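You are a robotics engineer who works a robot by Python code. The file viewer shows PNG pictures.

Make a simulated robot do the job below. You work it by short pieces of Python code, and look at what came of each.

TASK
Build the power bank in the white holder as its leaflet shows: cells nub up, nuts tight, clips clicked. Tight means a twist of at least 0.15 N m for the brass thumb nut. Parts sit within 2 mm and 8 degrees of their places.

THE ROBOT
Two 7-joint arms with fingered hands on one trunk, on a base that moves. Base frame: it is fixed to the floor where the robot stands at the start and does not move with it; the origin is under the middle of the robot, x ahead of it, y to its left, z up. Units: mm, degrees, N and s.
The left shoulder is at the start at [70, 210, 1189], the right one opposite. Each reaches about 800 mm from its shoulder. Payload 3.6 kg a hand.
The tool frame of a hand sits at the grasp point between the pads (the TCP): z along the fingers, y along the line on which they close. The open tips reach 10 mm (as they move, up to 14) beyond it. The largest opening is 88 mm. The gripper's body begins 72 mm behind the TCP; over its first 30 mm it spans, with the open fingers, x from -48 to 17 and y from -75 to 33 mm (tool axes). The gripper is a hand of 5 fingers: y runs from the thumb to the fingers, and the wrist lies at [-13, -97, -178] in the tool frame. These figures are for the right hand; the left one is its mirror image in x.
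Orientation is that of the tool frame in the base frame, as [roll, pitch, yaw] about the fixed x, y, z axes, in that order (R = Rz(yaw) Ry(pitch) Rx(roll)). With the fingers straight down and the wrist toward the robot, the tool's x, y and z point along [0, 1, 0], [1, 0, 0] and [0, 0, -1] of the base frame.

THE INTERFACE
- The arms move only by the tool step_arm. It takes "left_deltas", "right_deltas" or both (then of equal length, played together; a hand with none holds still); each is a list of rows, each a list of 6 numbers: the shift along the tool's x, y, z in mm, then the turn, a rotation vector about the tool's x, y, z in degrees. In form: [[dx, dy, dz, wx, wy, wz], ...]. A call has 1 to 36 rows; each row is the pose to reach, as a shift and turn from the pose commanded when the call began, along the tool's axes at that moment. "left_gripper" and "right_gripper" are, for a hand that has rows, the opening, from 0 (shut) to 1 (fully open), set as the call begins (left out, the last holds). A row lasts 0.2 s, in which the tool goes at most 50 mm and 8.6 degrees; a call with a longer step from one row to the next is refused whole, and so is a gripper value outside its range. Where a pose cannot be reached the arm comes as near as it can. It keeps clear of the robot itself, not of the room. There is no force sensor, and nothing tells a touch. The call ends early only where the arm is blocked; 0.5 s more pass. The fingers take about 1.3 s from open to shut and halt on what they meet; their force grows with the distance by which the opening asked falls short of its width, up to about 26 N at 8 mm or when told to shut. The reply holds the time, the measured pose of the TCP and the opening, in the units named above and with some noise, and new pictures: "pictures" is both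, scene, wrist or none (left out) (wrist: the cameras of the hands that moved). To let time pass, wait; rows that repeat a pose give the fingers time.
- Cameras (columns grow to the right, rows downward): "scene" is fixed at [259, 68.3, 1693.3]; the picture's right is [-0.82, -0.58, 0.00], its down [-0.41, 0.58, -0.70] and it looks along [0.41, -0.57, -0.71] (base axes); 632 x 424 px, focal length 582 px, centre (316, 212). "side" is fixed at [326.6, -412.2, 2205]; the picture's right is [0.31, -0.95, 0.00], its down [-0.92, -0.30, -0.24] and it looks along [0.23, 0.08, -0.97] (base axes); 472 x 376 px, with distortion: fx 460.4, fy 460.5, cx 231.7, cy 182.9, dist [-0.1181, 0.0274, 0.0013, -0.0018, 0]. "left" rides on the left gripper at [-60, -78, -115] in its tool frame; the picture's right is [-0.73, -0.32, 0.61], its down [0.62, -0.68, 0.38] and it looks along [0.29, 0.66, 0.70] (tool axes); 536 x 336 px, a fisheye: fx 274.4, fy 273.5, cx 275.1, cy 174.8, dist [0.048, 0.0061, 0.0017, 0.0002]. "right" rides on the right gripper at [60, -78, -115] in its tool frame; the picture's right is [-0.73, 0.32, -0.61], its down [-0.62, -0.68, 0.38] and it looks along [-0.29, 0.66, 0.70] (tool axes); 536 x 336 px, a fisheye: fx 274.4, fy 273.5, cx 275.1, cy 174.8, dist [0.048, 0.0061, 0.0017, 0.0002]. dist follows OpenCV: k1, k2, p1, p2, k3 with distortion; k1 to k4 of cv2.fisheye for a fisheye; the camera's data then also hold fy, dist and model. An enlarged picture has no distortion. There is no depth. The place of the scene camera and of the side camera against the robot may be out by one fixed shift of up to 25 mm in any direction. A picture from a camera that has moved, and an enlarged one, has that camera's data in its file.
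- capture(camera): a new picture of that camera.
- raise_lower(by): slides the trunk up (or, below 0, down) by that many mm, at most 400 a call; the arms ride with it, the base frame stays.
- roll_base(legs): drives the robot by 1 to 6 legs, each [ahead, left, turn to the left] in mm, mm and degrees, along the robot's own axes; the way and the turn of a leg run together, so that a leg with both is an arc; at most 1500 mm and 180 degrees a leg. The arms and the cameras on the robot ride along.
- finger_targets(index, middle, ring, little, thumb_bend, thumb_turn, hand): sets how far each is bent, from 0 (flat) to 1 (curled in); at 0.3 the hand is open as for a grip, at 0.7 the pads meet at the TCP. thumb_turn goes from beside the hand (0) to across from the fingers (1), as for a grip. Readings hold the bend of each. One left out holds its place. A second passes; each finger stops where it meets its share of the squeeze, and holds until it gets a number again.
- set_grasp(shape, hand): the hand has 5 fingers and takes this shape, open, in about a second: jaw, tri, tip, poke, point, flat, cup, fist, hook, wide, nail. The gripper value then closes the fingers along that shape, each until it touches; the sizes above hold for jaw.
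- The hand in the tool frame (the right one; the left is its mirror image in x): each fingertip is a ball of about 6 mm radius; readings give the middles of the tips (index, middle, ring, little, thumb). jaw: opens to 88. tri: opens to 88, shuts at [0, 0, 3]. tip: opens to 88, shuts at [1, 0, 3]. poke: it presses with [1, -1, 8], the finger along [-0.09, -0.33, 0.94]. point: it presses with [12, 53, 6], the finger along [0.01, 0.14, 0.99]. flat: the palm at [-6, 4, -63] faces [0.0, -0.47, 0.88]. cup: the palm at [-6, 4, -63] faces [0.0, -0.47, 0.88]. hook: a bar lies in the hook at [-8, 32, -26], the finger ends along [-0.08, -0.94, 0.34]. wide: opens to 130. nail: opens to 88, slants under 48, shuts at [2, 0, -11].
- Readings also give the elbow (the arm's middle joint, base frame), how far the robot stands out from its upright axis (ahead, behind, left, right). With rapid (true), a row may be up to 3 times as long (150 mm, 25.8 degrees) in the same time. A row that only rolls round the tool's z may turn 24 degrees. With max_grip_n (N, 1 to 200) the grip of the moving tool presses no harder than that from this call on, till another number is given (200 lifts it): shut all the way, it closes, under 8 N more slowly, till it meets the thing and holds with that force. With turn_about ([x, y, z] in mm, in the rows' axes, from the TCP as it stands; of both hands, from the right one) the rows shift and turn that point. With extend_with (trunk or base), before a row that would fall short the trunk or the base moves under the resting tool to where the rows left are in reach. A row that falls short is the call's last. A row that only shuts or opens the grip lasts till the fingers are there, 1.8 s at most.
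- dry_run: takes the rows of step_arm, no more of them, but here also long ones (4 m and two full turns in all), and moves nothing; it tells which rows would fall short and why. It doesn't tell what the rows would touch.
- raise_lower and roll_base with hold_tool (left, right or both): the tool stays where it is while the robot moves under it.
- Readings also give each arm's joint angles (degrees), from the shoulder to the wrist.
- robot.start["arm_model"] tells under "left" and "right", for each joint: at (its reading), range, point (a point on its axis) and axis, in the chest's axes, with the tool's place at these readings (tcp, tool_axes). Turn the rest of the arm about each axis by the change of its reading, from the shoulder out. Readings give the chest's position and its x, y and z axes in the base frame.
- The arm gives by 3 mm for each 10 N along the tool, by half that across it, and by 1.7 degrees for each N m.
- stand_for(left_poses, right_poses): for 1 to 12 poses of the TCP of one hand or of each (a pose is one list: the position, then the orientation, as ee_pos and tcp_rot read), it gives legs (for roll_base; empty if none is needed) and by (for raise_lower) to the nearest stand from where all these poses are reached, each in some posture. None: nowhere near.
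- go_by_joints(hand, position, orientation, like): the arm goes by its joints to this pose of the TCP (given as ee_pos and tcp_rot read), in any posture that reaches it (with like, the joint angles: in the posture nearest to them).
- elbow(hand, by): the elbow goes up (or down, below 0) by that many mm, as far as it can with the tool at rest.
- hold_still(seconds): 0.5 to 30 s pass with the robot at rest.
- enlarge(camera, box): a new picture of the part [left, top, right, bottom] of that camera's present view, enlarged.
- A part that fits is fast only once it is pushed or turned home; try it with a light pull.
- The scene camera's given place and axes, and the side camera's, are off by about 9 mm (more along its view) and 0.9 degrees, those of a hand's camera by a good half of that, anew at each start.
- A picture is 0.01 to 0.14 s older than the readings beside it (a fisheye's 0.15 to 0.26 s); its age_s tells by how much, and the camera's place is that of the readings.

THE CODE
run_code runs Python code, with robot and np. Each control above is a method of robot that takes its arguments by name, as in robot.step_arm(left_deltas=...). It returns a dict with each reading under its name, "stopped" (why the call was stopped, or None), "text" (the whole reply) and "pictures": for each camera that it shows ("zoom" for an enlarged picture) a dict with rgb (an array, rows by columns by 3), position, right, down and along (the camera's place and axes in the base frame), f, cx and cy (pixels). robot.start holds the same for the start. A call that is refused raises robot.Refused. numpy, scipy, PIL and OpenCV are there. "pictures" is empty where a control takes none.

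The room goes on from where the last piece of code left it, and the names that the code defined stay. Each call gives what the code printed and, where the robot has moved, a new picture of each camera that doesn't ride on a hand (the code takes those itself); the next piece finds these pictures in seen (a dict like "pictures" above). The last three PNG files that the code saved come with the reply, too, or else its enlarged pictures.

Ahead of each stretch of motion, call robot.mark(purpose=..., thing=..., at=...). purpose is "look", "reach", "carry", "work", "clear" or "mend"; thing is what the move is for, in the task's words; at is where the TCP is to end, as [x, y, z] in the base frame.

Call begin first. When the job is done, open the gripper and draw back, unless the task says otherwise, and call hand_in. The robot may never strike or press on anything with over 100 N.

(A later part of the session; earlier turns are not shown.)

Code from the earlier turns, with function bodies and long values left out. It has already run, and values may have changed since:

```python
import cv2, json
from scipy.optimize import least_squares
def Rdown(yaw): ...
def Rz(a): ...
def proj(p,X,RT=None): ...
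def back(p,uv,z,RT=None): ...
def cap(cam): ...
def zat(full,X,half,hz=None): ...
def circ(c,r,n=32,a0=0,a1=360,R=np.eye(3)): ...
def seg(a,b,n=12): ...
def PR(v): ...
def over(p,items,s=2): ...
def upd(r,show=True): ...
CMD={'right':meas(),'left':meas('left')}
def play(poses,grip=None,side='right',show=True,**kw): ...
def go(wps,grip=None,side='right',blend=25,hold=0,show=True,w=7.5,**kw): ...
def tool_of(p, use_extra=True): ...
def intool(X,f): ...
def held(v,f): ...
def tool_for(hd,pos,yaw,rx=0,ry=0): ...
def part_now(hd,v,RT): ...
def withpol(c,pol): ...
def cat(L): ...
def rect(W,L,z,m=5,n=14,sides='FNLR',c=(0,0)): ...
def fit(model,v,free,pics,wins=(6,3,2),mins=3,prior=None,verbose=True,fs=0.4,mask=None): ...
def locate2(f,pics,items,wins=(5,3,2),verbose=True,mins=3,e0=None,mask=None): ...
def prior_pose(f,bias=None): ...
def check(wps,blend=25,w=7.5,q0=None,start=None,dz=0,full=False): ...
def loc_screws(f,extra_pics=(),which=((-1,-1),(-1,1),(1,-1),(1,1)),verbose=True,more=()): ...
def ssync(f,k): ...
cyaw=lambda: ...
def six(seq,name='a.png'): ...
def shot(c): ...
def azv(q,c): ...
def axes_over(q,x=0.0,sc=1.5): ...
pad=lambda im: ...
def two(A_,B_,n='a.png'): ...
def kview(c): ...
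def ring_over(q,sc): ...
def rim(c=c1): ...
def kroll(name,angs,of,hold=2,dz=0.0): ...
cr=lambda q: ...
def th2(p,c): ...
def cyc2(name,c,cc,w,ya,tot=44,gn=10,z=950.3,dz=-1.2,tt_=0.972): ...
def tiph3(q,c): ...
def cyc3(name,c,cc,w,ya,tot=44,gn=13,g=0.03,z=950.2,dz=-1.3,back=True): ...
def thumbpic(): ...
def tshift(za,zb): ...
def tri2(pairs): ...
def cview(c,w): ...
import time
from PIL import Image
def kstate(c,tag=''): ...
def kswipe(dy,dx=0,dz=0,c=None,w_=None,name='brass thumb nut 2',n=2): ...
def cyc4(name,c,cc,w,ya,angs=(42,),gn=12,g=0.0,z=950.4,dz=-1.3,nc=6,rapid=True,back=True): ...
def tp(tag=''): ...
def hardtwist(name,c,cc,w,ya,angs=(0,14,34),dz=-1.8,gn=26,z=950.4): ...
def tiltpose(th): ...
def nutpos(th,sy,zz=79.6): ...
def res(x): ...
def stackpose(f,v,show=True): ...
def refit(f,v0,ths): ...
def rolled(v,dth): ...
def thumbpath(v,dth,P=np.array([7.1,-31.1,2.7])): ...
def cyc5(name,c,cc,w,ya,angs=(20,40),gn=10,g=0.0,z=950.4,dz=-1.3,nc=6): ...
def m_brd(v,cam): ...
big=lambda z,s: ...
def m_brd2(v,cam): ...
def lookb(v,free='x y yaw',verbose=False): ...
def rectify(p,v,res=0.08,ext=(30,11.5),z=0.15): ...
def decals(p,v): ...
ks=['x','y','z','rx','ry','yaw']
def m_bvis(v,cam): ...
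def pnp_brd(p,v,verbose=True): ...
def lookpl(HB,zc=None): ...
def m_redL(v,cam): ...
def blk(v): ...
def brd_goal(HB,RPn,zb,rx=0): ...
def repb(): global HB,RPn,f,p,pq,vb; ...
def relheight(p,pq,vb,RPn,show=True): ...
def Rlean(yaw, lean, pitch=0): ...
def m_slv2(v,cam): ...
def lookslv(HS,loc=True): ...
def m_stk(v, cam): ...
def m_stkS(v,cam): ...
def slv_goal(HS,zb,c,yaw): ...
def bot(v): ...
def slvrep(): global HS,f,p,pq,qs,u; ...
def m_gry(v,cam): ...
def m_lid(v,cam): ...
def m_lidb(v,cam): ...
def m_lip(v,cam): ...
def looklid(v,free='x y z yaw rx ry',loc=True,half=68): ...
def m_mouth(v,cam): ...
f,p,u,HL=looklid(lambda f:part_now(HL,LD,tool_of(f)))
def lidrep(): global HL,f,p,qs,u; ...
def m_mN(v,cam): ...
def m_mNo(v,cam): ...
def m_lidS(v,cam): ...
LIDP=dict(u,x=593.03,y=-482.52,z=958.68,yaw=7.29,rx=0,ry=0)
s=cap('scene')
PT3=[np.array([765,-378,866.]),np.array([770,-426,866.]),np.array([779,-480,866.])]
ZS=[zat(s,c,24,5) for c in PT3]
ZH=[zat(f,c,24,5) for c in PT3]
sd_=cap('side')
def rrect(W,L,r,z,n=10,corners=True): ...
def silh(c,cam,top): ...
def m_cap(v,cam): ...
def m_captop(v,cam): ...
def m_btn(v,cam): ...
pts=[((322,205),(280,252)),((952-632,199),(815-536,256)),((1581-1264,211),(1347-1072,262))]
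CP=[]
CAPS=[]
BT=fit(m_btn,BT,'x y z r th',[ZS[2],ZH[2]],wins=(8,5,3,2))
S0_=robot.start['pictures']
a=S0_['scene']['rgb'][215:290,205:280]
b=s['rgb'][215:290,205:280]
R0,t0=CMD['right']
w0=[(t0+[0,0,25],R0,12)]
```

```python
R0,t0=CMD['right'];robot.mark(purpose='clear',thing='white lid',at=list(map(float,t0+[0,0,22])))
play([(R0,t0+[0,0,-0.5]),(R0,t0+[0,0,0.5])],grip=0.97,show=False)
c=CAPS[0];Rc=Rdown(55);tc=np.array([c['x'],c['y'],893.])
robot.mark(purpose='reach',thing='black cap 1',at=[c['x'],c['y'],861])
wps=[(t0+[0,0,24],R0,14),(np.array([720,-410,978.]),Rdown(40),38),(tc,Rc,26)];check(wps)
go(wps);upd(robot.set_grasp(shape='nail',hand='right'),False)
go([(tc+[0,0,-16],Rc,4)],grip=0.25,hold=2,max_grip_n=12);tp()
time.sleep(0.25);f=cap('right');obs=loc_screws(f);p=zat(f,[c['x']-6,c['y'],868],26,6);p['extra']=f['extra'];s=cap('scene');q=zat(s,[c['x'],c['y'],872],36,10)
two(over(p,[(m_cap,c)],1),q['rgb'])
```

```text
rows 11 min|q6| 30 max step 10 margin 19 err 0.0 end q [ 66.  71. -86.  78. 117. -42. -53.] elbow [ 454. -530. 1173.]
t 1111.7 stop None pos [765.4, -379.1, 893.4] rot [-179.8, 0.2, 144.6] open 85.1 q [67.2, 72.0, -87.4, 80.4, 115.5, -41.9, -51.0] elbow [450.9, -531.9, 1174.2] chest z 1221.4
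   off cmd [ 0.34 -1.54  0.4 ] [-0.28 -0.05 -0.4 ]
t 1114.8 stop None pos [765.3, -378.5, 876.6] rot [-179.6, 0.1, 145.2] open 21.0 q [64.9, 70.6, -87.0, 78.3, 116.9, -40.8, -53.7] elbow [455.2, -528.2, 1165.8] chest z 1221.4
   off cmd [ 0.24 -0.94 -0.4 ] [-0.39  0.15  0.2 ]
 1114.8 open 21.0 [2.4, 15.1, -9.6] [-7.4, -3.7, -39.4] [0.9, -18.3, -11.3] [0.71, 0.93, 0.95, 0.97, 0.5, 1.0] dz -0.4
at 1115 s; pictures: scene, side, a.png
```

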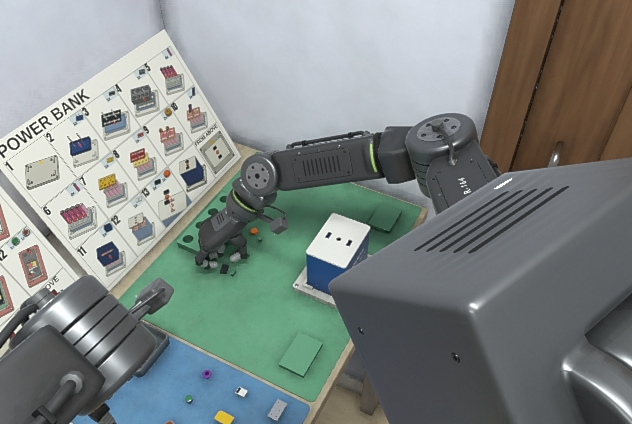

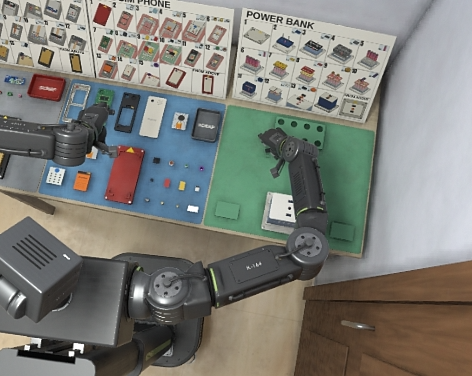

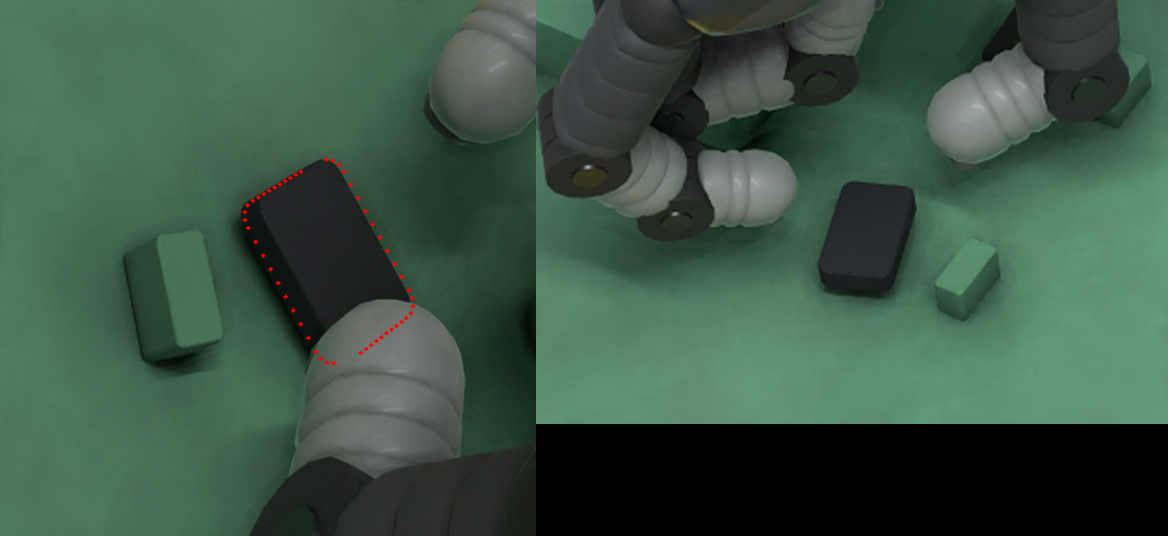

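```python
def fmask(p,uv):
    # drop edge points that lie on the light finger pads
    im=p['rgb'].astype(float);g=(im.min(2)>62)&(np.abs(im[...,1]-im[...,0])<16)&(im.max(2)<(175 if not WHITE[0] else 0));g=cv2.dilate(g.astype(np.uint8),np.ones((11,11),np.uint8))
    u_=np.clip(np.round(uv).astype(int),0,[im.shape[1]-1,im.shape[0]-1]);return g[u_[:,1],u_[:,0]]==0
WHITE=[False]
u=fit(m_cap,c,'x y yaw',[p],wins=(8,5,3,2),mask=fmask);u2=fit(m_cap,u,'x y z yaw',[p],wins=(3,2),mask=fmask)
bc=back(p,np.array([[157,236],[202,230],[223,343],[177,349.]]),868.6);print(bc.round(1));print('in tool',intool(bc,f).round(1),held(u,f)[1].round(2),(tool_of(f)[1]-CMD['right'][1]).round(2))
Image.fromarray(over(p,[(m_cap,u)],2)).save('a.png')
```

```text
x=764.57(0.02) y=-377.53(0.02) yaw=27.28(0.21) | n 35 inl 0.97
x=764.04(0.19) y=-377.77(0.09) z=869.17(0.26) yaw=27.35(0.18) | n 34 inl 1.00
[[ 743.3 -375.9  868.6]
 [ 748.4 -375.2  868.6]
 [ 749.5 -386.3  868.6]
 [ 744.4 -386.7  868.6]]
in tool [[ 18.6 -10.    7.8]
 [ 14.8  -6.5   7.8]
 [  7.6 -15.    7.9]
 [ 11.5 -18.2   7.9]] [0.22 0.82 7.94] [-0.75 -0.73 -0.62]
at 1115 s; pictures: a.png
```

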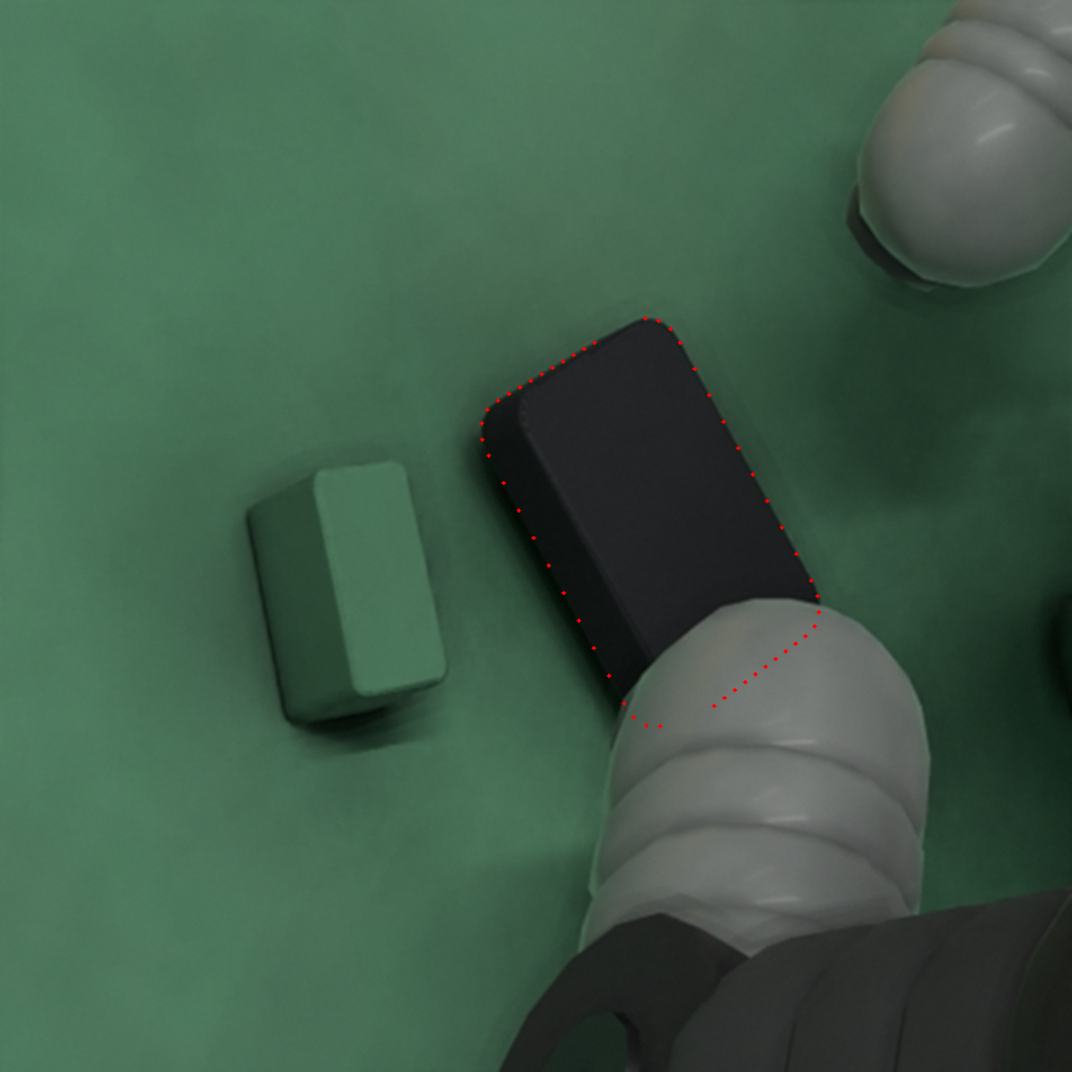

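```python
c1_=dict(u);ssync(f,0.4);OFC_=np.array([1.5,-0.8,-7.4])
t=np.array([c1_['x'],c1_['y'],c1_['z']])-Rc@OFC_
go([(t+[0,0,7],Rc,5),(t+[0,0,1.5],Rc,3)],blend=0,hold=2,show=False);tp()
def lookc(v,model=m_cap,free='x y yaw',half=22,loc=True):
    time.sleep(0.25);f=cap('right');obs=loc_screws(f,verbose=False) if loc else prior_pose(f)
    if callable(v): v=v(f)
    c=np.array([v['x'],v['y'],v['z']]);p=zat(f,c,half,5);p['extra']=f['extra'];u=fit(model,v,free,[p],wins=(12,8,5,3,2),mask=fmask);h=held(u,f)
    print('screws',len(obs or []),'in tool',h[1].round(2),'yaw rel %.1f'%(u['yaw']-cyaw()),'arm err',(tool_of(f)[1]-CMD['right'][1]).round(2));return f,p,u,h
f,p,u,h=lookc(c1_);q=zat(cap('scene'),[c1_['x'],c1_['y'],870],30,8);two(over(p,[(m_cap,u)],1),q['rgb'])
```

```text
arm err [-0.75 -0.73 -0.62]
 1116.3 open 23.0 [2.5, 16.7, -11.1] [-7.0, -3.4, -38.5] [2.2, -18.0, -12.1] [0.71, 0.93, 0.95, 0.96, 0.5, 1.0] dz -0.2
x=765.16(0.02) y=-376.94(0.01) yaw=27.32(0.16) | n 40 inl 0.90
screws 0 in tool [ 2.02 -0.35 -5.75] yaw rel -27.7 arm err [ 0.74 -0.11  0.15]
at 1116 s; pictures: scene, side, a.png
```

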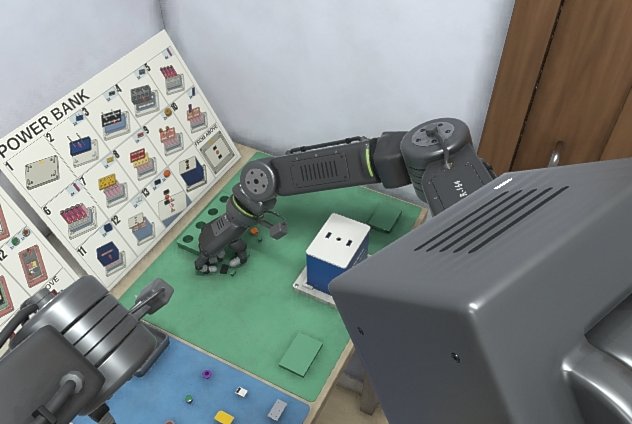

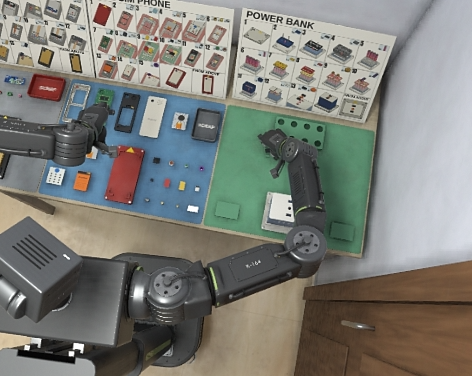

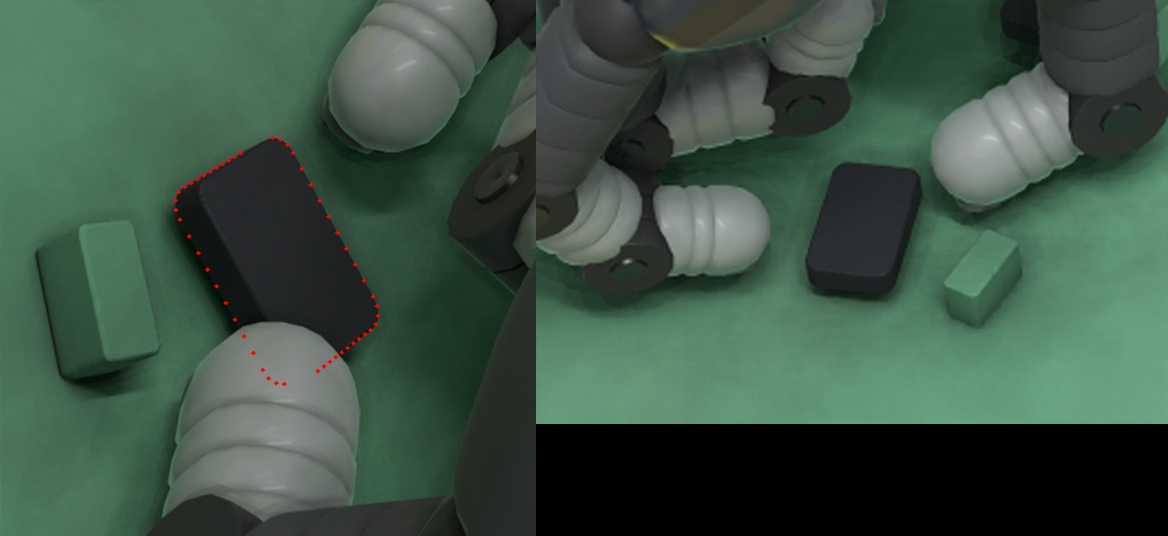

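```python
R0,t0=CMD['right']
play([(R0,t0+[0,0,-1.3])]+[(R0,t0+[0,0,-1.8])]*4,grip=0.0,max_grip_n=6,show=False);tp()
time.sleep(0.25);f=cap('right');prior_pose(f);p=zat(f,[c1_['x'],c1_['y'],868],20,5);p['extra']=f['extra'];q=zat(cap('scene'),[c1_['x'],c1_['y'],870],26,8);two(p['rgb'],q['rgb'])
```

```text
1117.9 open 7.4 [3.8, 7.4, -10.1] [-7.4, -3.3, -44.0] [2.2, -12.9, -11.8] [0.74, 0.97, 0.98, 0.99, 0.5, 1.0] dz -0.4
at 1118 s; pictures: scene, side, a.png
```

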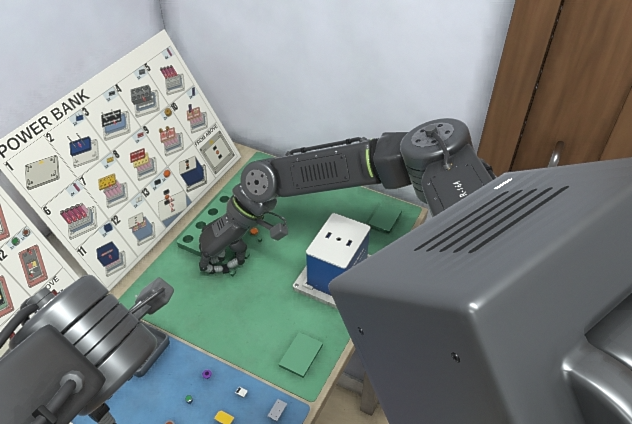

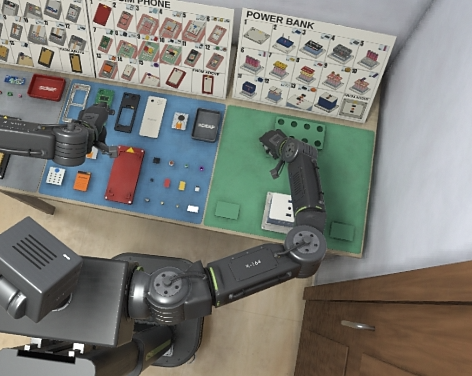

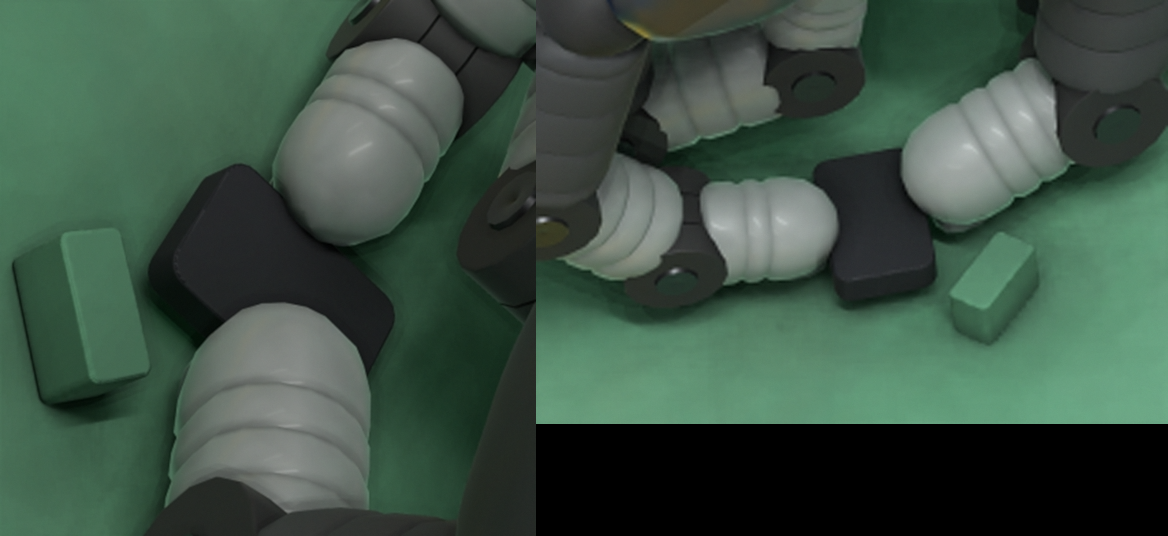

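```python
u=fit(m_cap,dict(c1_,x=764.2,y=-378.3,yaw=52),'x y yaw',[p],wins=(12,8,5,3,2),mask=fmask);HC=held(u,f);print(HC[1].round(2))
R0,t0=CMD['right'];HOLE=lambda sx:PR(LIDP)[0]@np.array([19.0*sx,0,0])+PR(LIDP)[1]
robot.mark(purpose='carry',thing='black cap 1',at=list(map(float,HOLE(1)+[0,0,-3.5])))
play([(R0,t0+[0,0,h]) for h in(4,12,20,20)],show=False);tp()
def joint(v,model,f,p,free='x y z yaw rx ry',soff=(0,0,0),half=22,wins=(8,5,3,2),mask=None,prior=None):
    q=zat(cap('scene'),[v['x'],v['y'],v['z']],half,6);so=np.array(soff,float)
    def m2(w_,cam):
        X,T,P_=cat([model(w_,cam)]);return (X+(PR(w_)[0].T@so if np.linalg.norm(cam)>400 else 0)),T,P_
    u=fit(m2,v,free,[p,q],wins=wins,mask=mask or fmask,prior=prior);return u,q,m2
f,p,u,h=lookc(lambda f:part_now(HC,c1_,tool_of(f)),free='x y z yaw',loc=False)
uj,q,m2=joint(u,m_cap,f,p);print(held(uj,f)[1].round(2));two(over(p,[(m2,uj)],1),over(q,[(m2,uj)],1))
```

```text
x=765.21(0.03) y=-379.33(0.02) yaw=54.43(0.22) | n 19 inl 0.53
[ 1.05 -0.92 -7.81]
 1119.1 open 6.5 [3.7, 7.7, -9.6] [-7.0, -2.1, -50.1] [1.5, -12.5, -12.4] [0.74, 1.0, 1.0, 1.0, 0.5, 1.0] dz 1.1
x=765.62(0.16) y=-377.04(0.08) z=886.25(0.17) yaw=56.37(0.38) | n 26 inl 0.65
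screws 0 in tool [ 0.61  0.17 -5.09] yaw rel 1.4 arm err [-0.25  0.18  0.42]
x=766.03(0.05) y=-376.78(0.04) z=885.73(0.07) yaw=55.61(0.33) rx=-1.27(0.26) ry=0.91(0.61) | n 38 inl 0.71
[ 0.42  0.62 -4.58]
at 1119 s; pictures: scene, side, a.png
```

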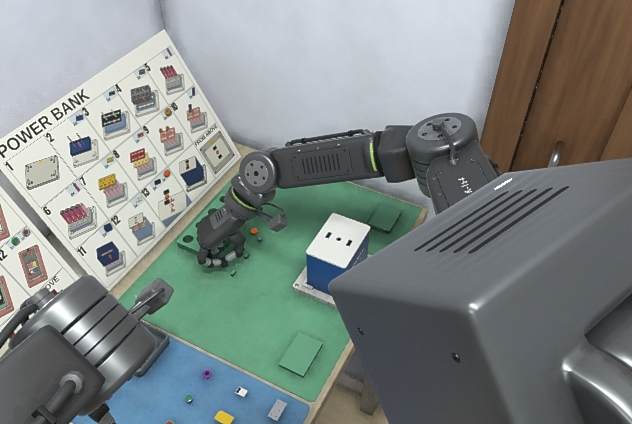

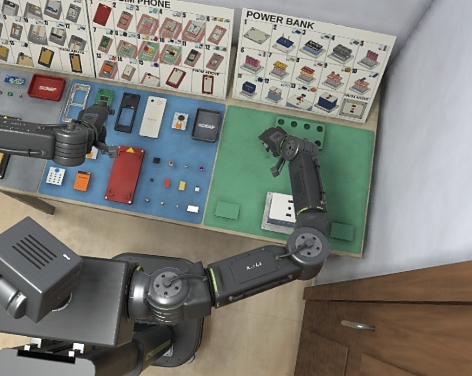

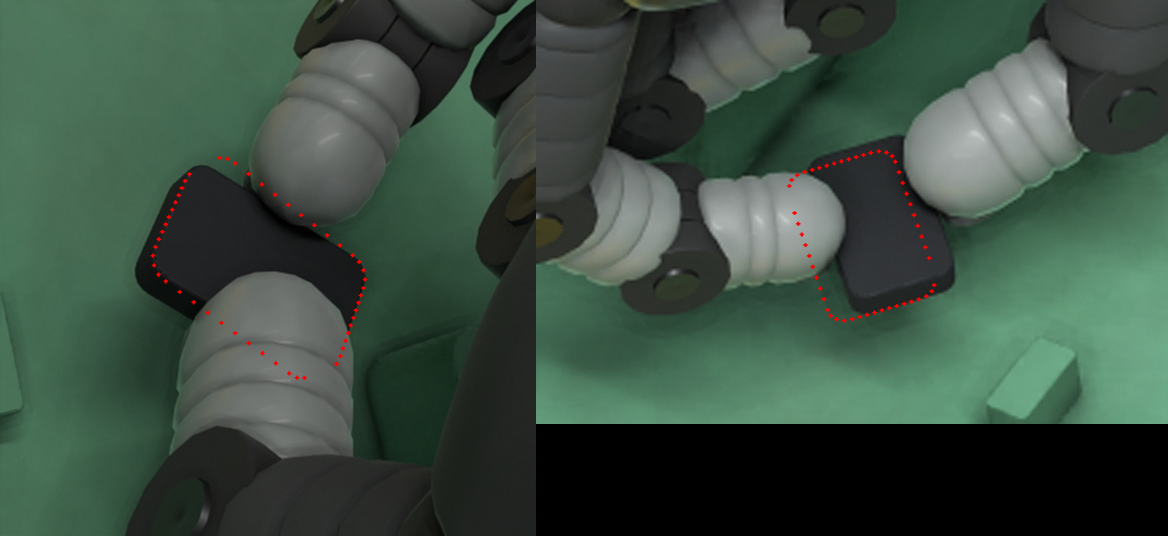

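```python
HC=(Rdown(0).T@Rz(2.0),np.array([2.5,-2.0,-7.3]));R0,t0=CMD['right'];ssync(f,0.2)
P,Rg=tool_for(HC,HOLE(1)+[0,0,12.5],7.3)
wps=[(np.array([735,-398,975.]),Rdown(42),30),(P+[20,14,16],Rdown(10),36),(P,Rg,10)];check(wps,blend=28);go(wps,blend=28,hold=2);tp()
time.sleep(0.3);f=cap('right');loc_screws(f);w_=part_now(HC,c1_,tool_of(f));c=np.array([w_['x'],w_['y'],w_['z']-3]);p=zat(f,c,18,7);p['extra']=f['extra'];q=zat(cap('scene'),c,20,7)
Image.fromarray(cv2.resize(p['rgb'],None,fx=2,fy=2,interpolation=cv2.INTER_CUBIC)).save('a.png');Image.fromarray(cv2.resize(q['rgb'],None,fx=2,fy=2,interpolation=cv2.INTER_CUBIC)).save('b.png')
```

```text
arm err [-0.25  0.18  0.42]
rows 12 min|q6| 35 max step 11 margin 21 err 0.0 end q [ 71. 112. -93. 123.  65. -35.  31.] elbow [ 259. -586. 1249.]
t 1122.0 stop None pos [615.2, -481.6, 964.3] rot [179.9, 0.1, 95.0] open 5.8 q [69.8, 112.8, -92.0, 123.9, 64.5, -34.6, 32.1] elbow [256.1, -586.4, 1248.0] chest z 1220.5
   off cmd [1.1  0.81 0.42] [-0.09 -0.11 -0.3 ]
 1122.0 open 5.8 [3.2, 6.5, -10.1] [-7.0, -2.1, -50.1] [3.3, -13.1, -10.8] [0.74, 1.0, 1.0, 1.0, 0.5, 1.0] dz 0.4
(-1, -1) r 3.03 q 0.75; (-1, 1) r 2.87 q 0.75; (1, -1) r 2.75 q 0.19; (1, 1) r 3.04 q 1.00; pts 3 max res 0.09 tool [ 613.92 -482.29  963.53] [179.98  -0.03  95.22] vs reading [-1.28 -0.69 -0.77]
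at 1122 s; pictures: scene, side, a.png, b.png
```

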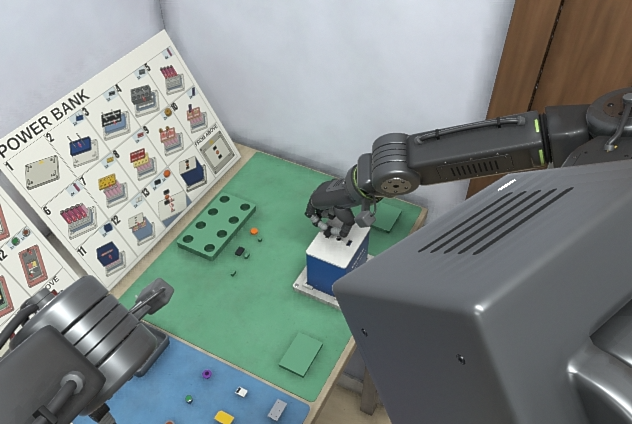

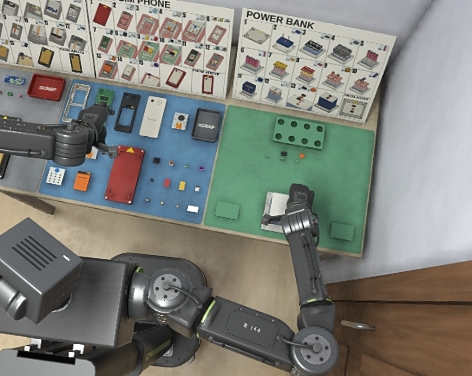

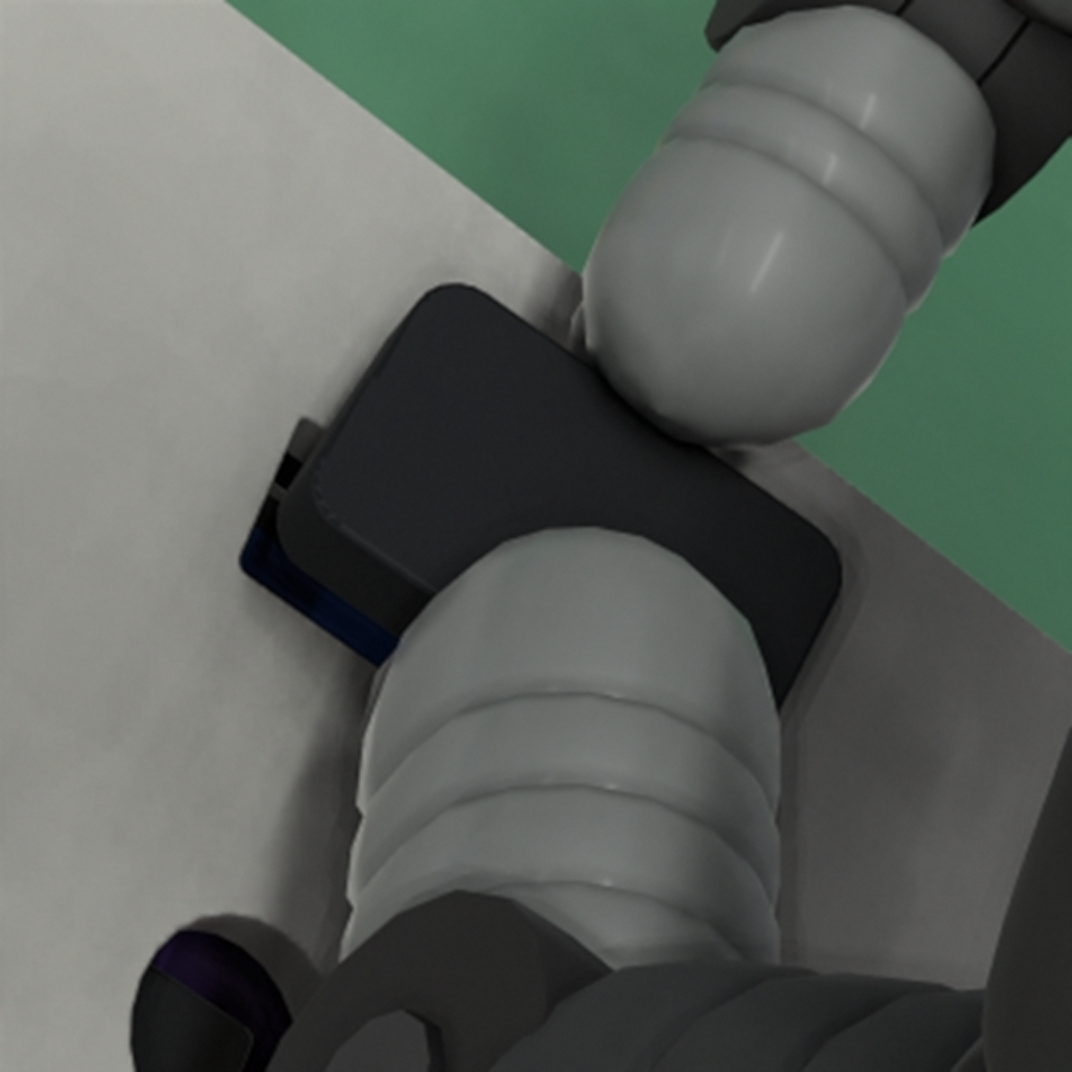

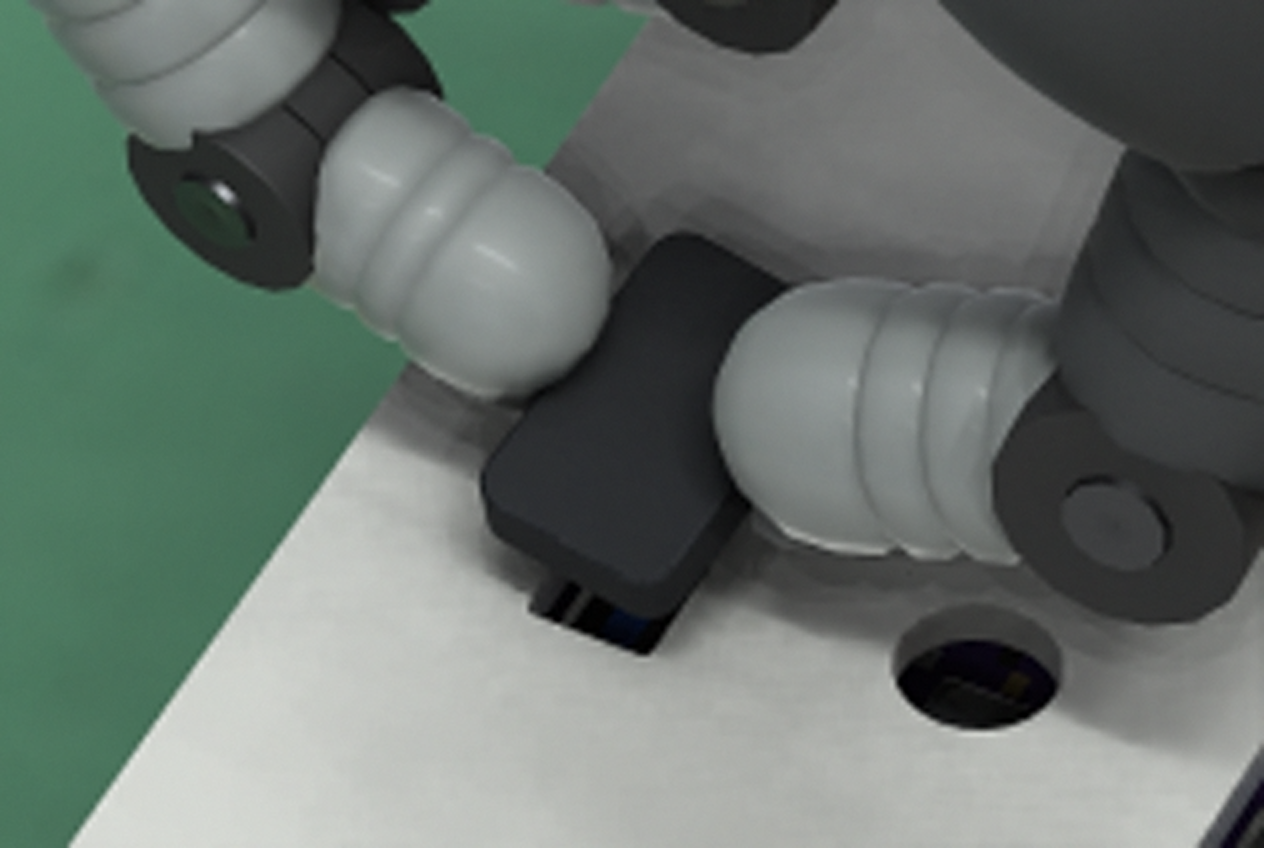

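```python
SOFF=np.array([0.1,-0.23,0.])
def edge3(nm,v):
    w,l,th=v['W']/2,v['L']/2,v['th'];z=-th if nm[1]=='b' else 0
    return np.array({'F':[(w,-l,z),(w,l,z)],'N':[(-w,-l,z),(-w,l,z)],'L':[(-w,l,z),(w,l,z)],'R':[(-w,-l,z),(w,-l,z)]}[nm[0]],float)
def manfit(v,sets):
    def res(x):
        w_=dict(v,**dict(zip(ks,x)));R,t=PR(w_);o=[]
        for pic,off,E in sets:
            for nm,pts in E.items():
                a,b=proj(pic,edge3(nm,w_)@R.T+t+off);n=np.array([b[1]-a[1],a[0]-b[0]]);n/=np.linalg.norm(n);o+=list((np.array(pts)/2-0.25-a)@n)
        return np.array(o)
    s=least_squares(res,[v[k] for k in ks],loss='soft_l1');u=dict(v,**dict(zip(ks,map(float,s.x))));print({k:round(u[k],2) for k in ks},'rms %.2f'%np.sqrt(np.mean(s.fun**2)));return u
EH={'Ft':[(500,308),(560,347),(590,366),(745,473),(810,520)],'Rt':[(832,610),(790,690)],'Nb':[(310,578),(390,630)],'Nt':[(345,535),(425,588)],'Lt':[(320,468),(400,335)]}
ES={'Ft':[(650,250),(615,295),(525,412),(492,455)],'Rt':[(710,240),(775,277)],'Lb':[(510,548),(630,610)],'Lt':[(510,517),(630,578)],'Nb':[(690,590),(745,515)],'Nt':[(680,565),(720,505)]}
um=manfit(w_,[(p,np.zeros(3),EH),(q,SOFF,ES)])
def m_capv(v,cam):
    w,l,th,r=v['W']/2,v['L']/2,v['th'],v['r'];sc=np.linalg.norm(cam)>400
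    L=[seg((w,l-2,0),(w,l-5.5,0),7),seg((w,-l+2,0),(w,-l+4.2,0),5),seg((w-2,-l,0),(w-6,-l,0),7),circ((w-r,l-r,0),r,4,5,60),circ((w-r,-l+r,0),r,4,-80,-10),seg((-w,l-2,-th),(-w,l-5,-th),6)]
    L+=[seg((w-2,l,-th),(-w+2,l,-th),12)] if sc else [seg((w-2.5,l,-th*0.5),(w-6,l,-th*0.5),5)]
    X,T,P_=cat(L);return X+(PR(v)[0].T@SOFF if sc else 0),T,P_
ur=fit(m_capv,um,'x y z yaw rx ry',[p,q],wins=(4,3,2));two(over(p,[(m_capv,ur)],1),over(q,[(m_capv,ur)],1));print(held(um,f)[1].round(2),held(ur,f)[1].round(2))
```

```text
{'x': 611.01, 'y': -479.64, 'z': 970.26, 'rx': -14.22, 'ry': -0.52, 'yaw': -0.34} rms 1.41
x=610.86(0.04) y=-479.38(0.05) z=970.46(0.06) yaw=-2.00(0.22) rx=-15.51(0.28) ry=-0.67(0.32) | n 77 inl 0.84
[ 2.9  -2.65 -6.73] [ 3.18 -2.77 -6.93]
at 1122 s; pictures: a.png
```

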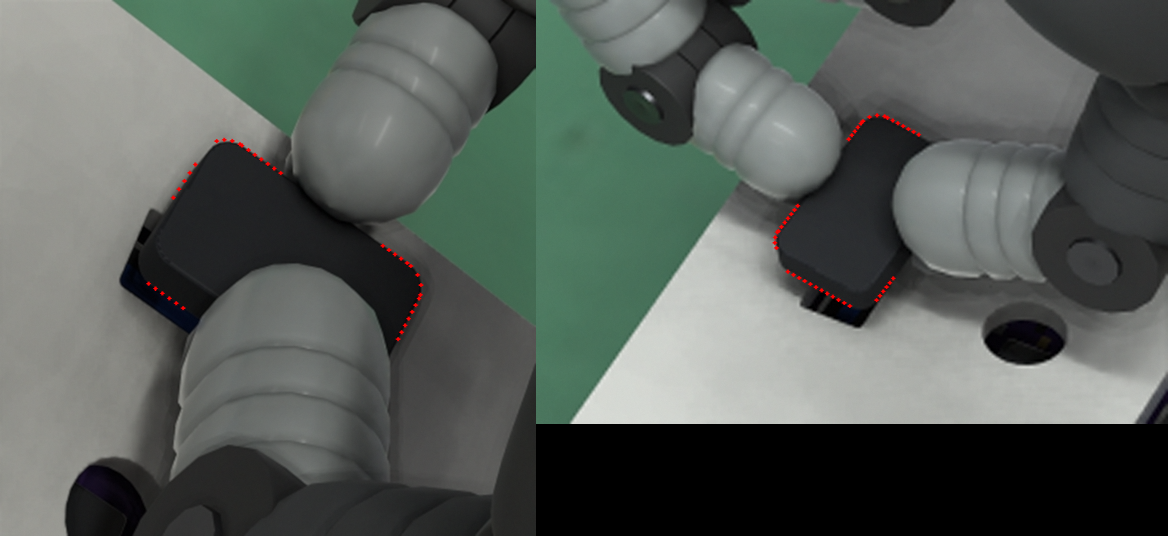

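```python
uc={k:(um[k]+ur[k])/2 if k in ks else um[k] for k in um};HC=held(uc,f);ssync(f,0.6)
P,Rg=tool_for(HC,HOLE(1)+[0,0,7.6],7.3)
robot.mark(purpose='carry',thing='black cap 1',at=list(map(float,P)))
go([(P,Rg,3)],hold=2,w=5,show=False);tp()
def caplook(HC,v0,half=18):
    time.sleep(0.3);f=cap('right');obs=loc_screws(f,verbose=False);w_=part_now(HC,v0,tool_of(f));c=np.array([w_['x'],w_['y'],w_['z']-3]);p=zat(f,c,half,7);p['extra']=f['extra'];q=zat(cap('scene'),c,half+2,7)
    print('screws',len(obs),'arm err',(tool_of(f)[1]-CMD['right'][1]).round(2),'expected',{k:round(w_[k],2) for k in ks});return f,p,q,w_
f,p,q,w_=caplook(HC,c1_)
Image.fromarray(over(p,[(m_capv,w_)],2)).save('a.png');Image.fromarray(over(q,[(m_capv,w_)],2)).save('b.png')
```

```text
arm err [-0.18  0.13 -0.35]
 1123.7 open 5.3 [3.2, 6.5, -10.1] [-7.0, -2.1, -50.1] [4.1, -12.7, -10.4] [0.75, 1.0, 1.0, 1.0, 0.5, 1.0] dz -1.4
screws 1 arm err [-0.27 -0.11 -0.41] expected {'x': np.float64(611.62), 'y': np.float64(-480.21), 'z': np.float64(965.88), 'rx': np.float64(0.04), 'ry': np.float64(0.05), 'yaw': np.float64(7.13)}
at 1124 s; pictures: scene, side, a.png, b.png
```

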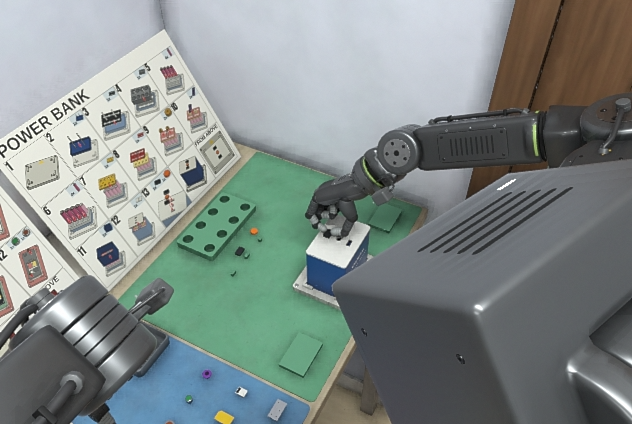

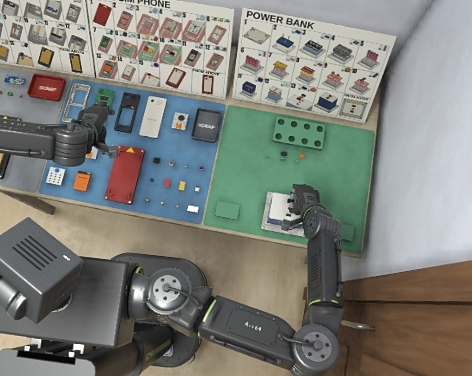

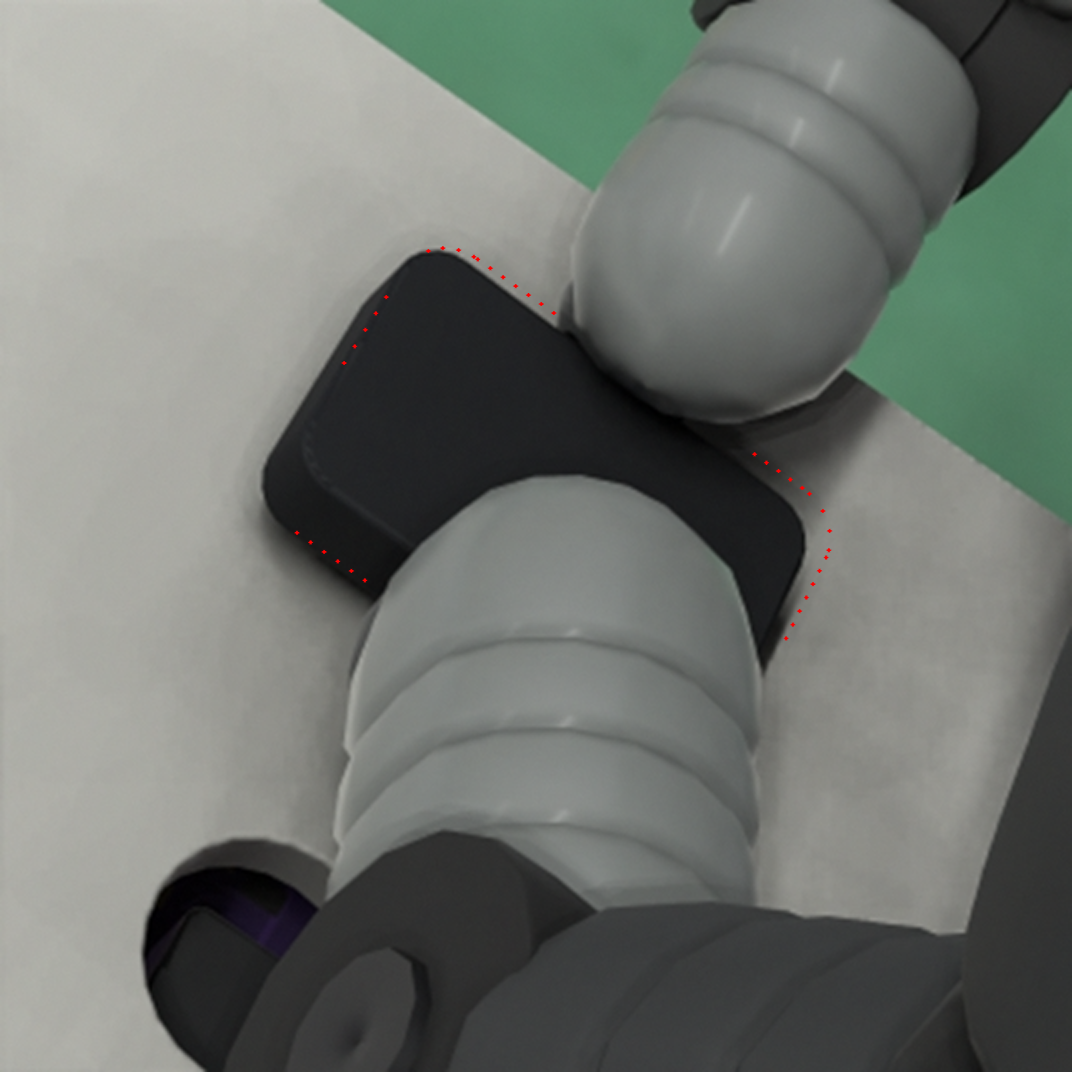

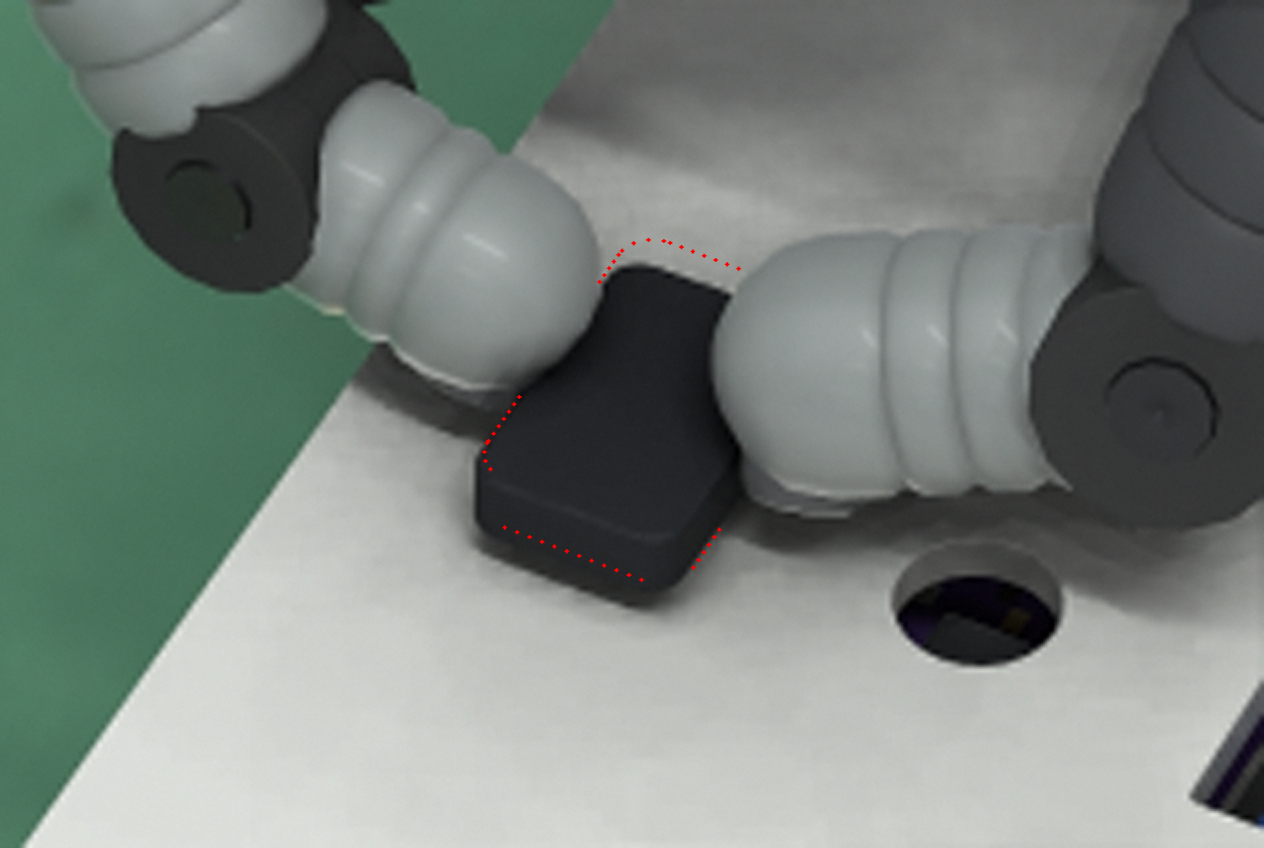

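```python
def m_lidv(v,cam):
    w,l=v['W']/2,v['L']/2
    return cat([seg((w,14,0),(w,l-6,0),20),seg((w-6,l,0),(-w+6,l,0),20),seg((-w,l-6,0),(-w,16,0),16),withpol(circ((0,0,0),v['r'],10,20,150),1)])
def loclid(f,pics):
    pl_=zat(f,PR(LIDP)[0]@[0,22,0]+PR(LIDP)[1],50,3);pl_['extra']=f['extra'];locate2(f,[pl_],[(m_lidv,LIDP)],wins=(5,3,2),e0=f['extra'])
    for p_ in pics: p_['extra']=f['extra']
    ql_=zat(cap('scene'),PR(LIDP)[0]@[0,22,0]+PR(LIDP)[1],46,3);a=fit(m_lidv,LIDP,'x y',[ql_],wins=(4,2),verbose=False);SOFF[:2]=[a['x']-LIDP['x'],a['y']-LIDP['y']];print('scene off',SOFF.round(2));return pl_
pl_=loclid(f,[p])
EH={'Ft':[(470,262),(555,322),(745,463),(785,497)],'Rt':[(797,572),(770,640)],'Lb':[(365,305),(275,450)],'Nb':[(285,530),(370,593)],'Nt':[(335,495),(405,543)],'Lt':[(305,420),(385,298)]}
ES={'Ft':[(607,283),(520,393),(485,445)],'Rt':[(660,268),(725,292)],'Lb':[(505,540),(640,590)],'Lt':[(505,492),(640,540)],'Nb':[(690,565),(735,497)],'Nt':[(685,520),(730,460)]}
um=manfit(w_,[(p,np.zeros(3),EH),(q,SOFF,ES)])
def m_capv(v,cam):
    w,l,th,r=v['W']/2,v['L']/2,v['th'],v['r'];sc=np.linalg.norm(cam)>400
    L=[seg((w,l-2,0),(w,l-5.5,0),7),seg((w,-l+2,0),(w,-l+3.6,0),4),seg((w-2,-l,0),(w-6,-l,0),7),seg((-w,l-2,-th),(-w,l-5,-th),6)]
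    L+=[seg((w-2,l,-th),(-w+2,l,-th),12)] if sc or cam[1]>l+6 else [seg((w-2.5,l,-th*0.5),(w-6,l,-th*0.5),5)]
    X,T,P_=cat(L);return X+(PR(v)[0].T@SOFF if sc else 0),T,P_
ur=fit(m_capv,um,'x y z yaw rx ry',[p,q],wins=(4,3,2));two(over(p,[(m_capv,ur)],1),over(q,[(m_capv,ur)],1))
def stem(v,sx,d=6.0): R,t=PR(v);return PR(LIDP)[0].T@(t-R@[0,0,d]-HOLE(sx))
print(stem(um,1).round(2),stem(ur,1).round(2))
```

```text
located n 66 inl 1.00 tool [ 614.56 -480.9   958.53] [179.   -14.93 103.66] vs reading [0.96 0.4  1.03]
scene off [ 0.12 -0.21  0.  ]
{'x': 612.27, 'y': -480.27, 'z': 964.25, 'rx': 3.58, 'ry': 0.88, 'yaw': 7.84} rms 1.22
x=612.31(0.03) y=-480.12(0.02) z=964.10(0.05) yaw=6.82(0.19) rx=1.99(0.27) ry=1.39(0.50) | n 55 inl 0.80
[ 0.27  0.16 -0.42] [ 0.29  0.15 -0.58]
at 1124 s; pictures: a.png
```

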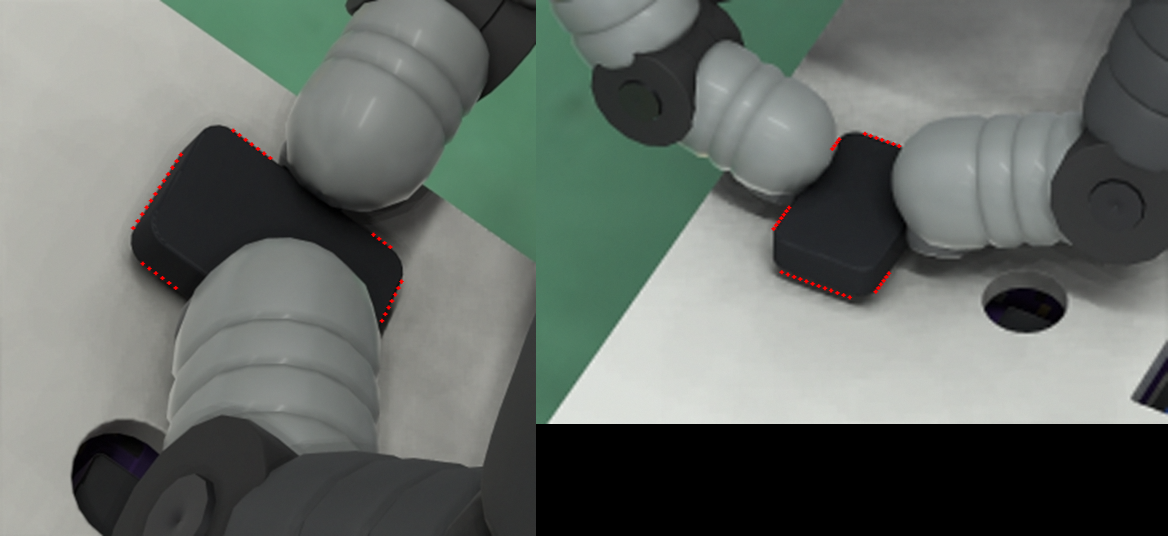

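```python
HC=held(ur,f);R0,t0=CMD['right'];d=np.array([-0.2,-0.1,0])
robot.mark(purpose='work',thing='black cap 1',at=list(map(float,t0+d+[0,0,-3.2])))
play([(R0,t0+d+[0,0,-h]) for h in(1.0,2.1,3.2,3.2,3.2)],show=False);tp()
def capcheck(v0,sx,guess):
    global f,p,q
    time.sleep(0.3);f=cap('right');obs=loc_screws(f,verbose=False);c=np.array([guess['x'],guess['y'],guess['z']-2]);p=zat(f,c,18,7);p['extra']=f['extra'];q=zat(cap('scene'),c,20,7);loclid(f,[p])
    u=fit(m_capv,guess,'x y z yaw rx ry',[p,q],wins=(12,8,5,3,2));print('cap top rel hole',stem(u,sx,0).round(2),'in tool',held(u,f)[1].round(2),'arm err',(tool_of(f)[1]-CMD['right'][1]).round(2));two(over(p,[(m_capv,u)],1),over(q,[(m_capv,u)],1));return u
seat=lambda sx,v0:dict(v0,x=HOLE(sx)[0],y=HOLE(sx)[1],z=962.5,yaw=7.3,rx=0,ry=0)
u=capcheck(c1_,1,seat(1,c1_))
```

```text
1124.7 open 6.1 [3.2, 6.5, -10.1] [-7.0, -2.1, -50.1] [3.7, -13.2, -11.0] [0.75, 1.0, 1.0, 1.0, 0.5, 1.0] dz 1.4
located n 66 inl 1.00 tool [ 614.43 -480.72  957.53] [178.67 -14.71 103.7 ] vs reading [ 0.53 -0.72  0.43]
scene off [ 0.11 -0.2   0.  ]
x=611.82(0.03) y=-480.33(0.02) z=963.35(0.04) yaw=9.76(0.14) rx=-0.20(0.24) ry=-5.84(0.44) | n 67 inl 0.72
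cap top rel hole [-0.08 -0.21  4.67] in tool [ 2.44 -2.31 -5.43] arm err [-0.3  -0.04  1.79]
at 1125 s; pictures: scene, side, a.png
```

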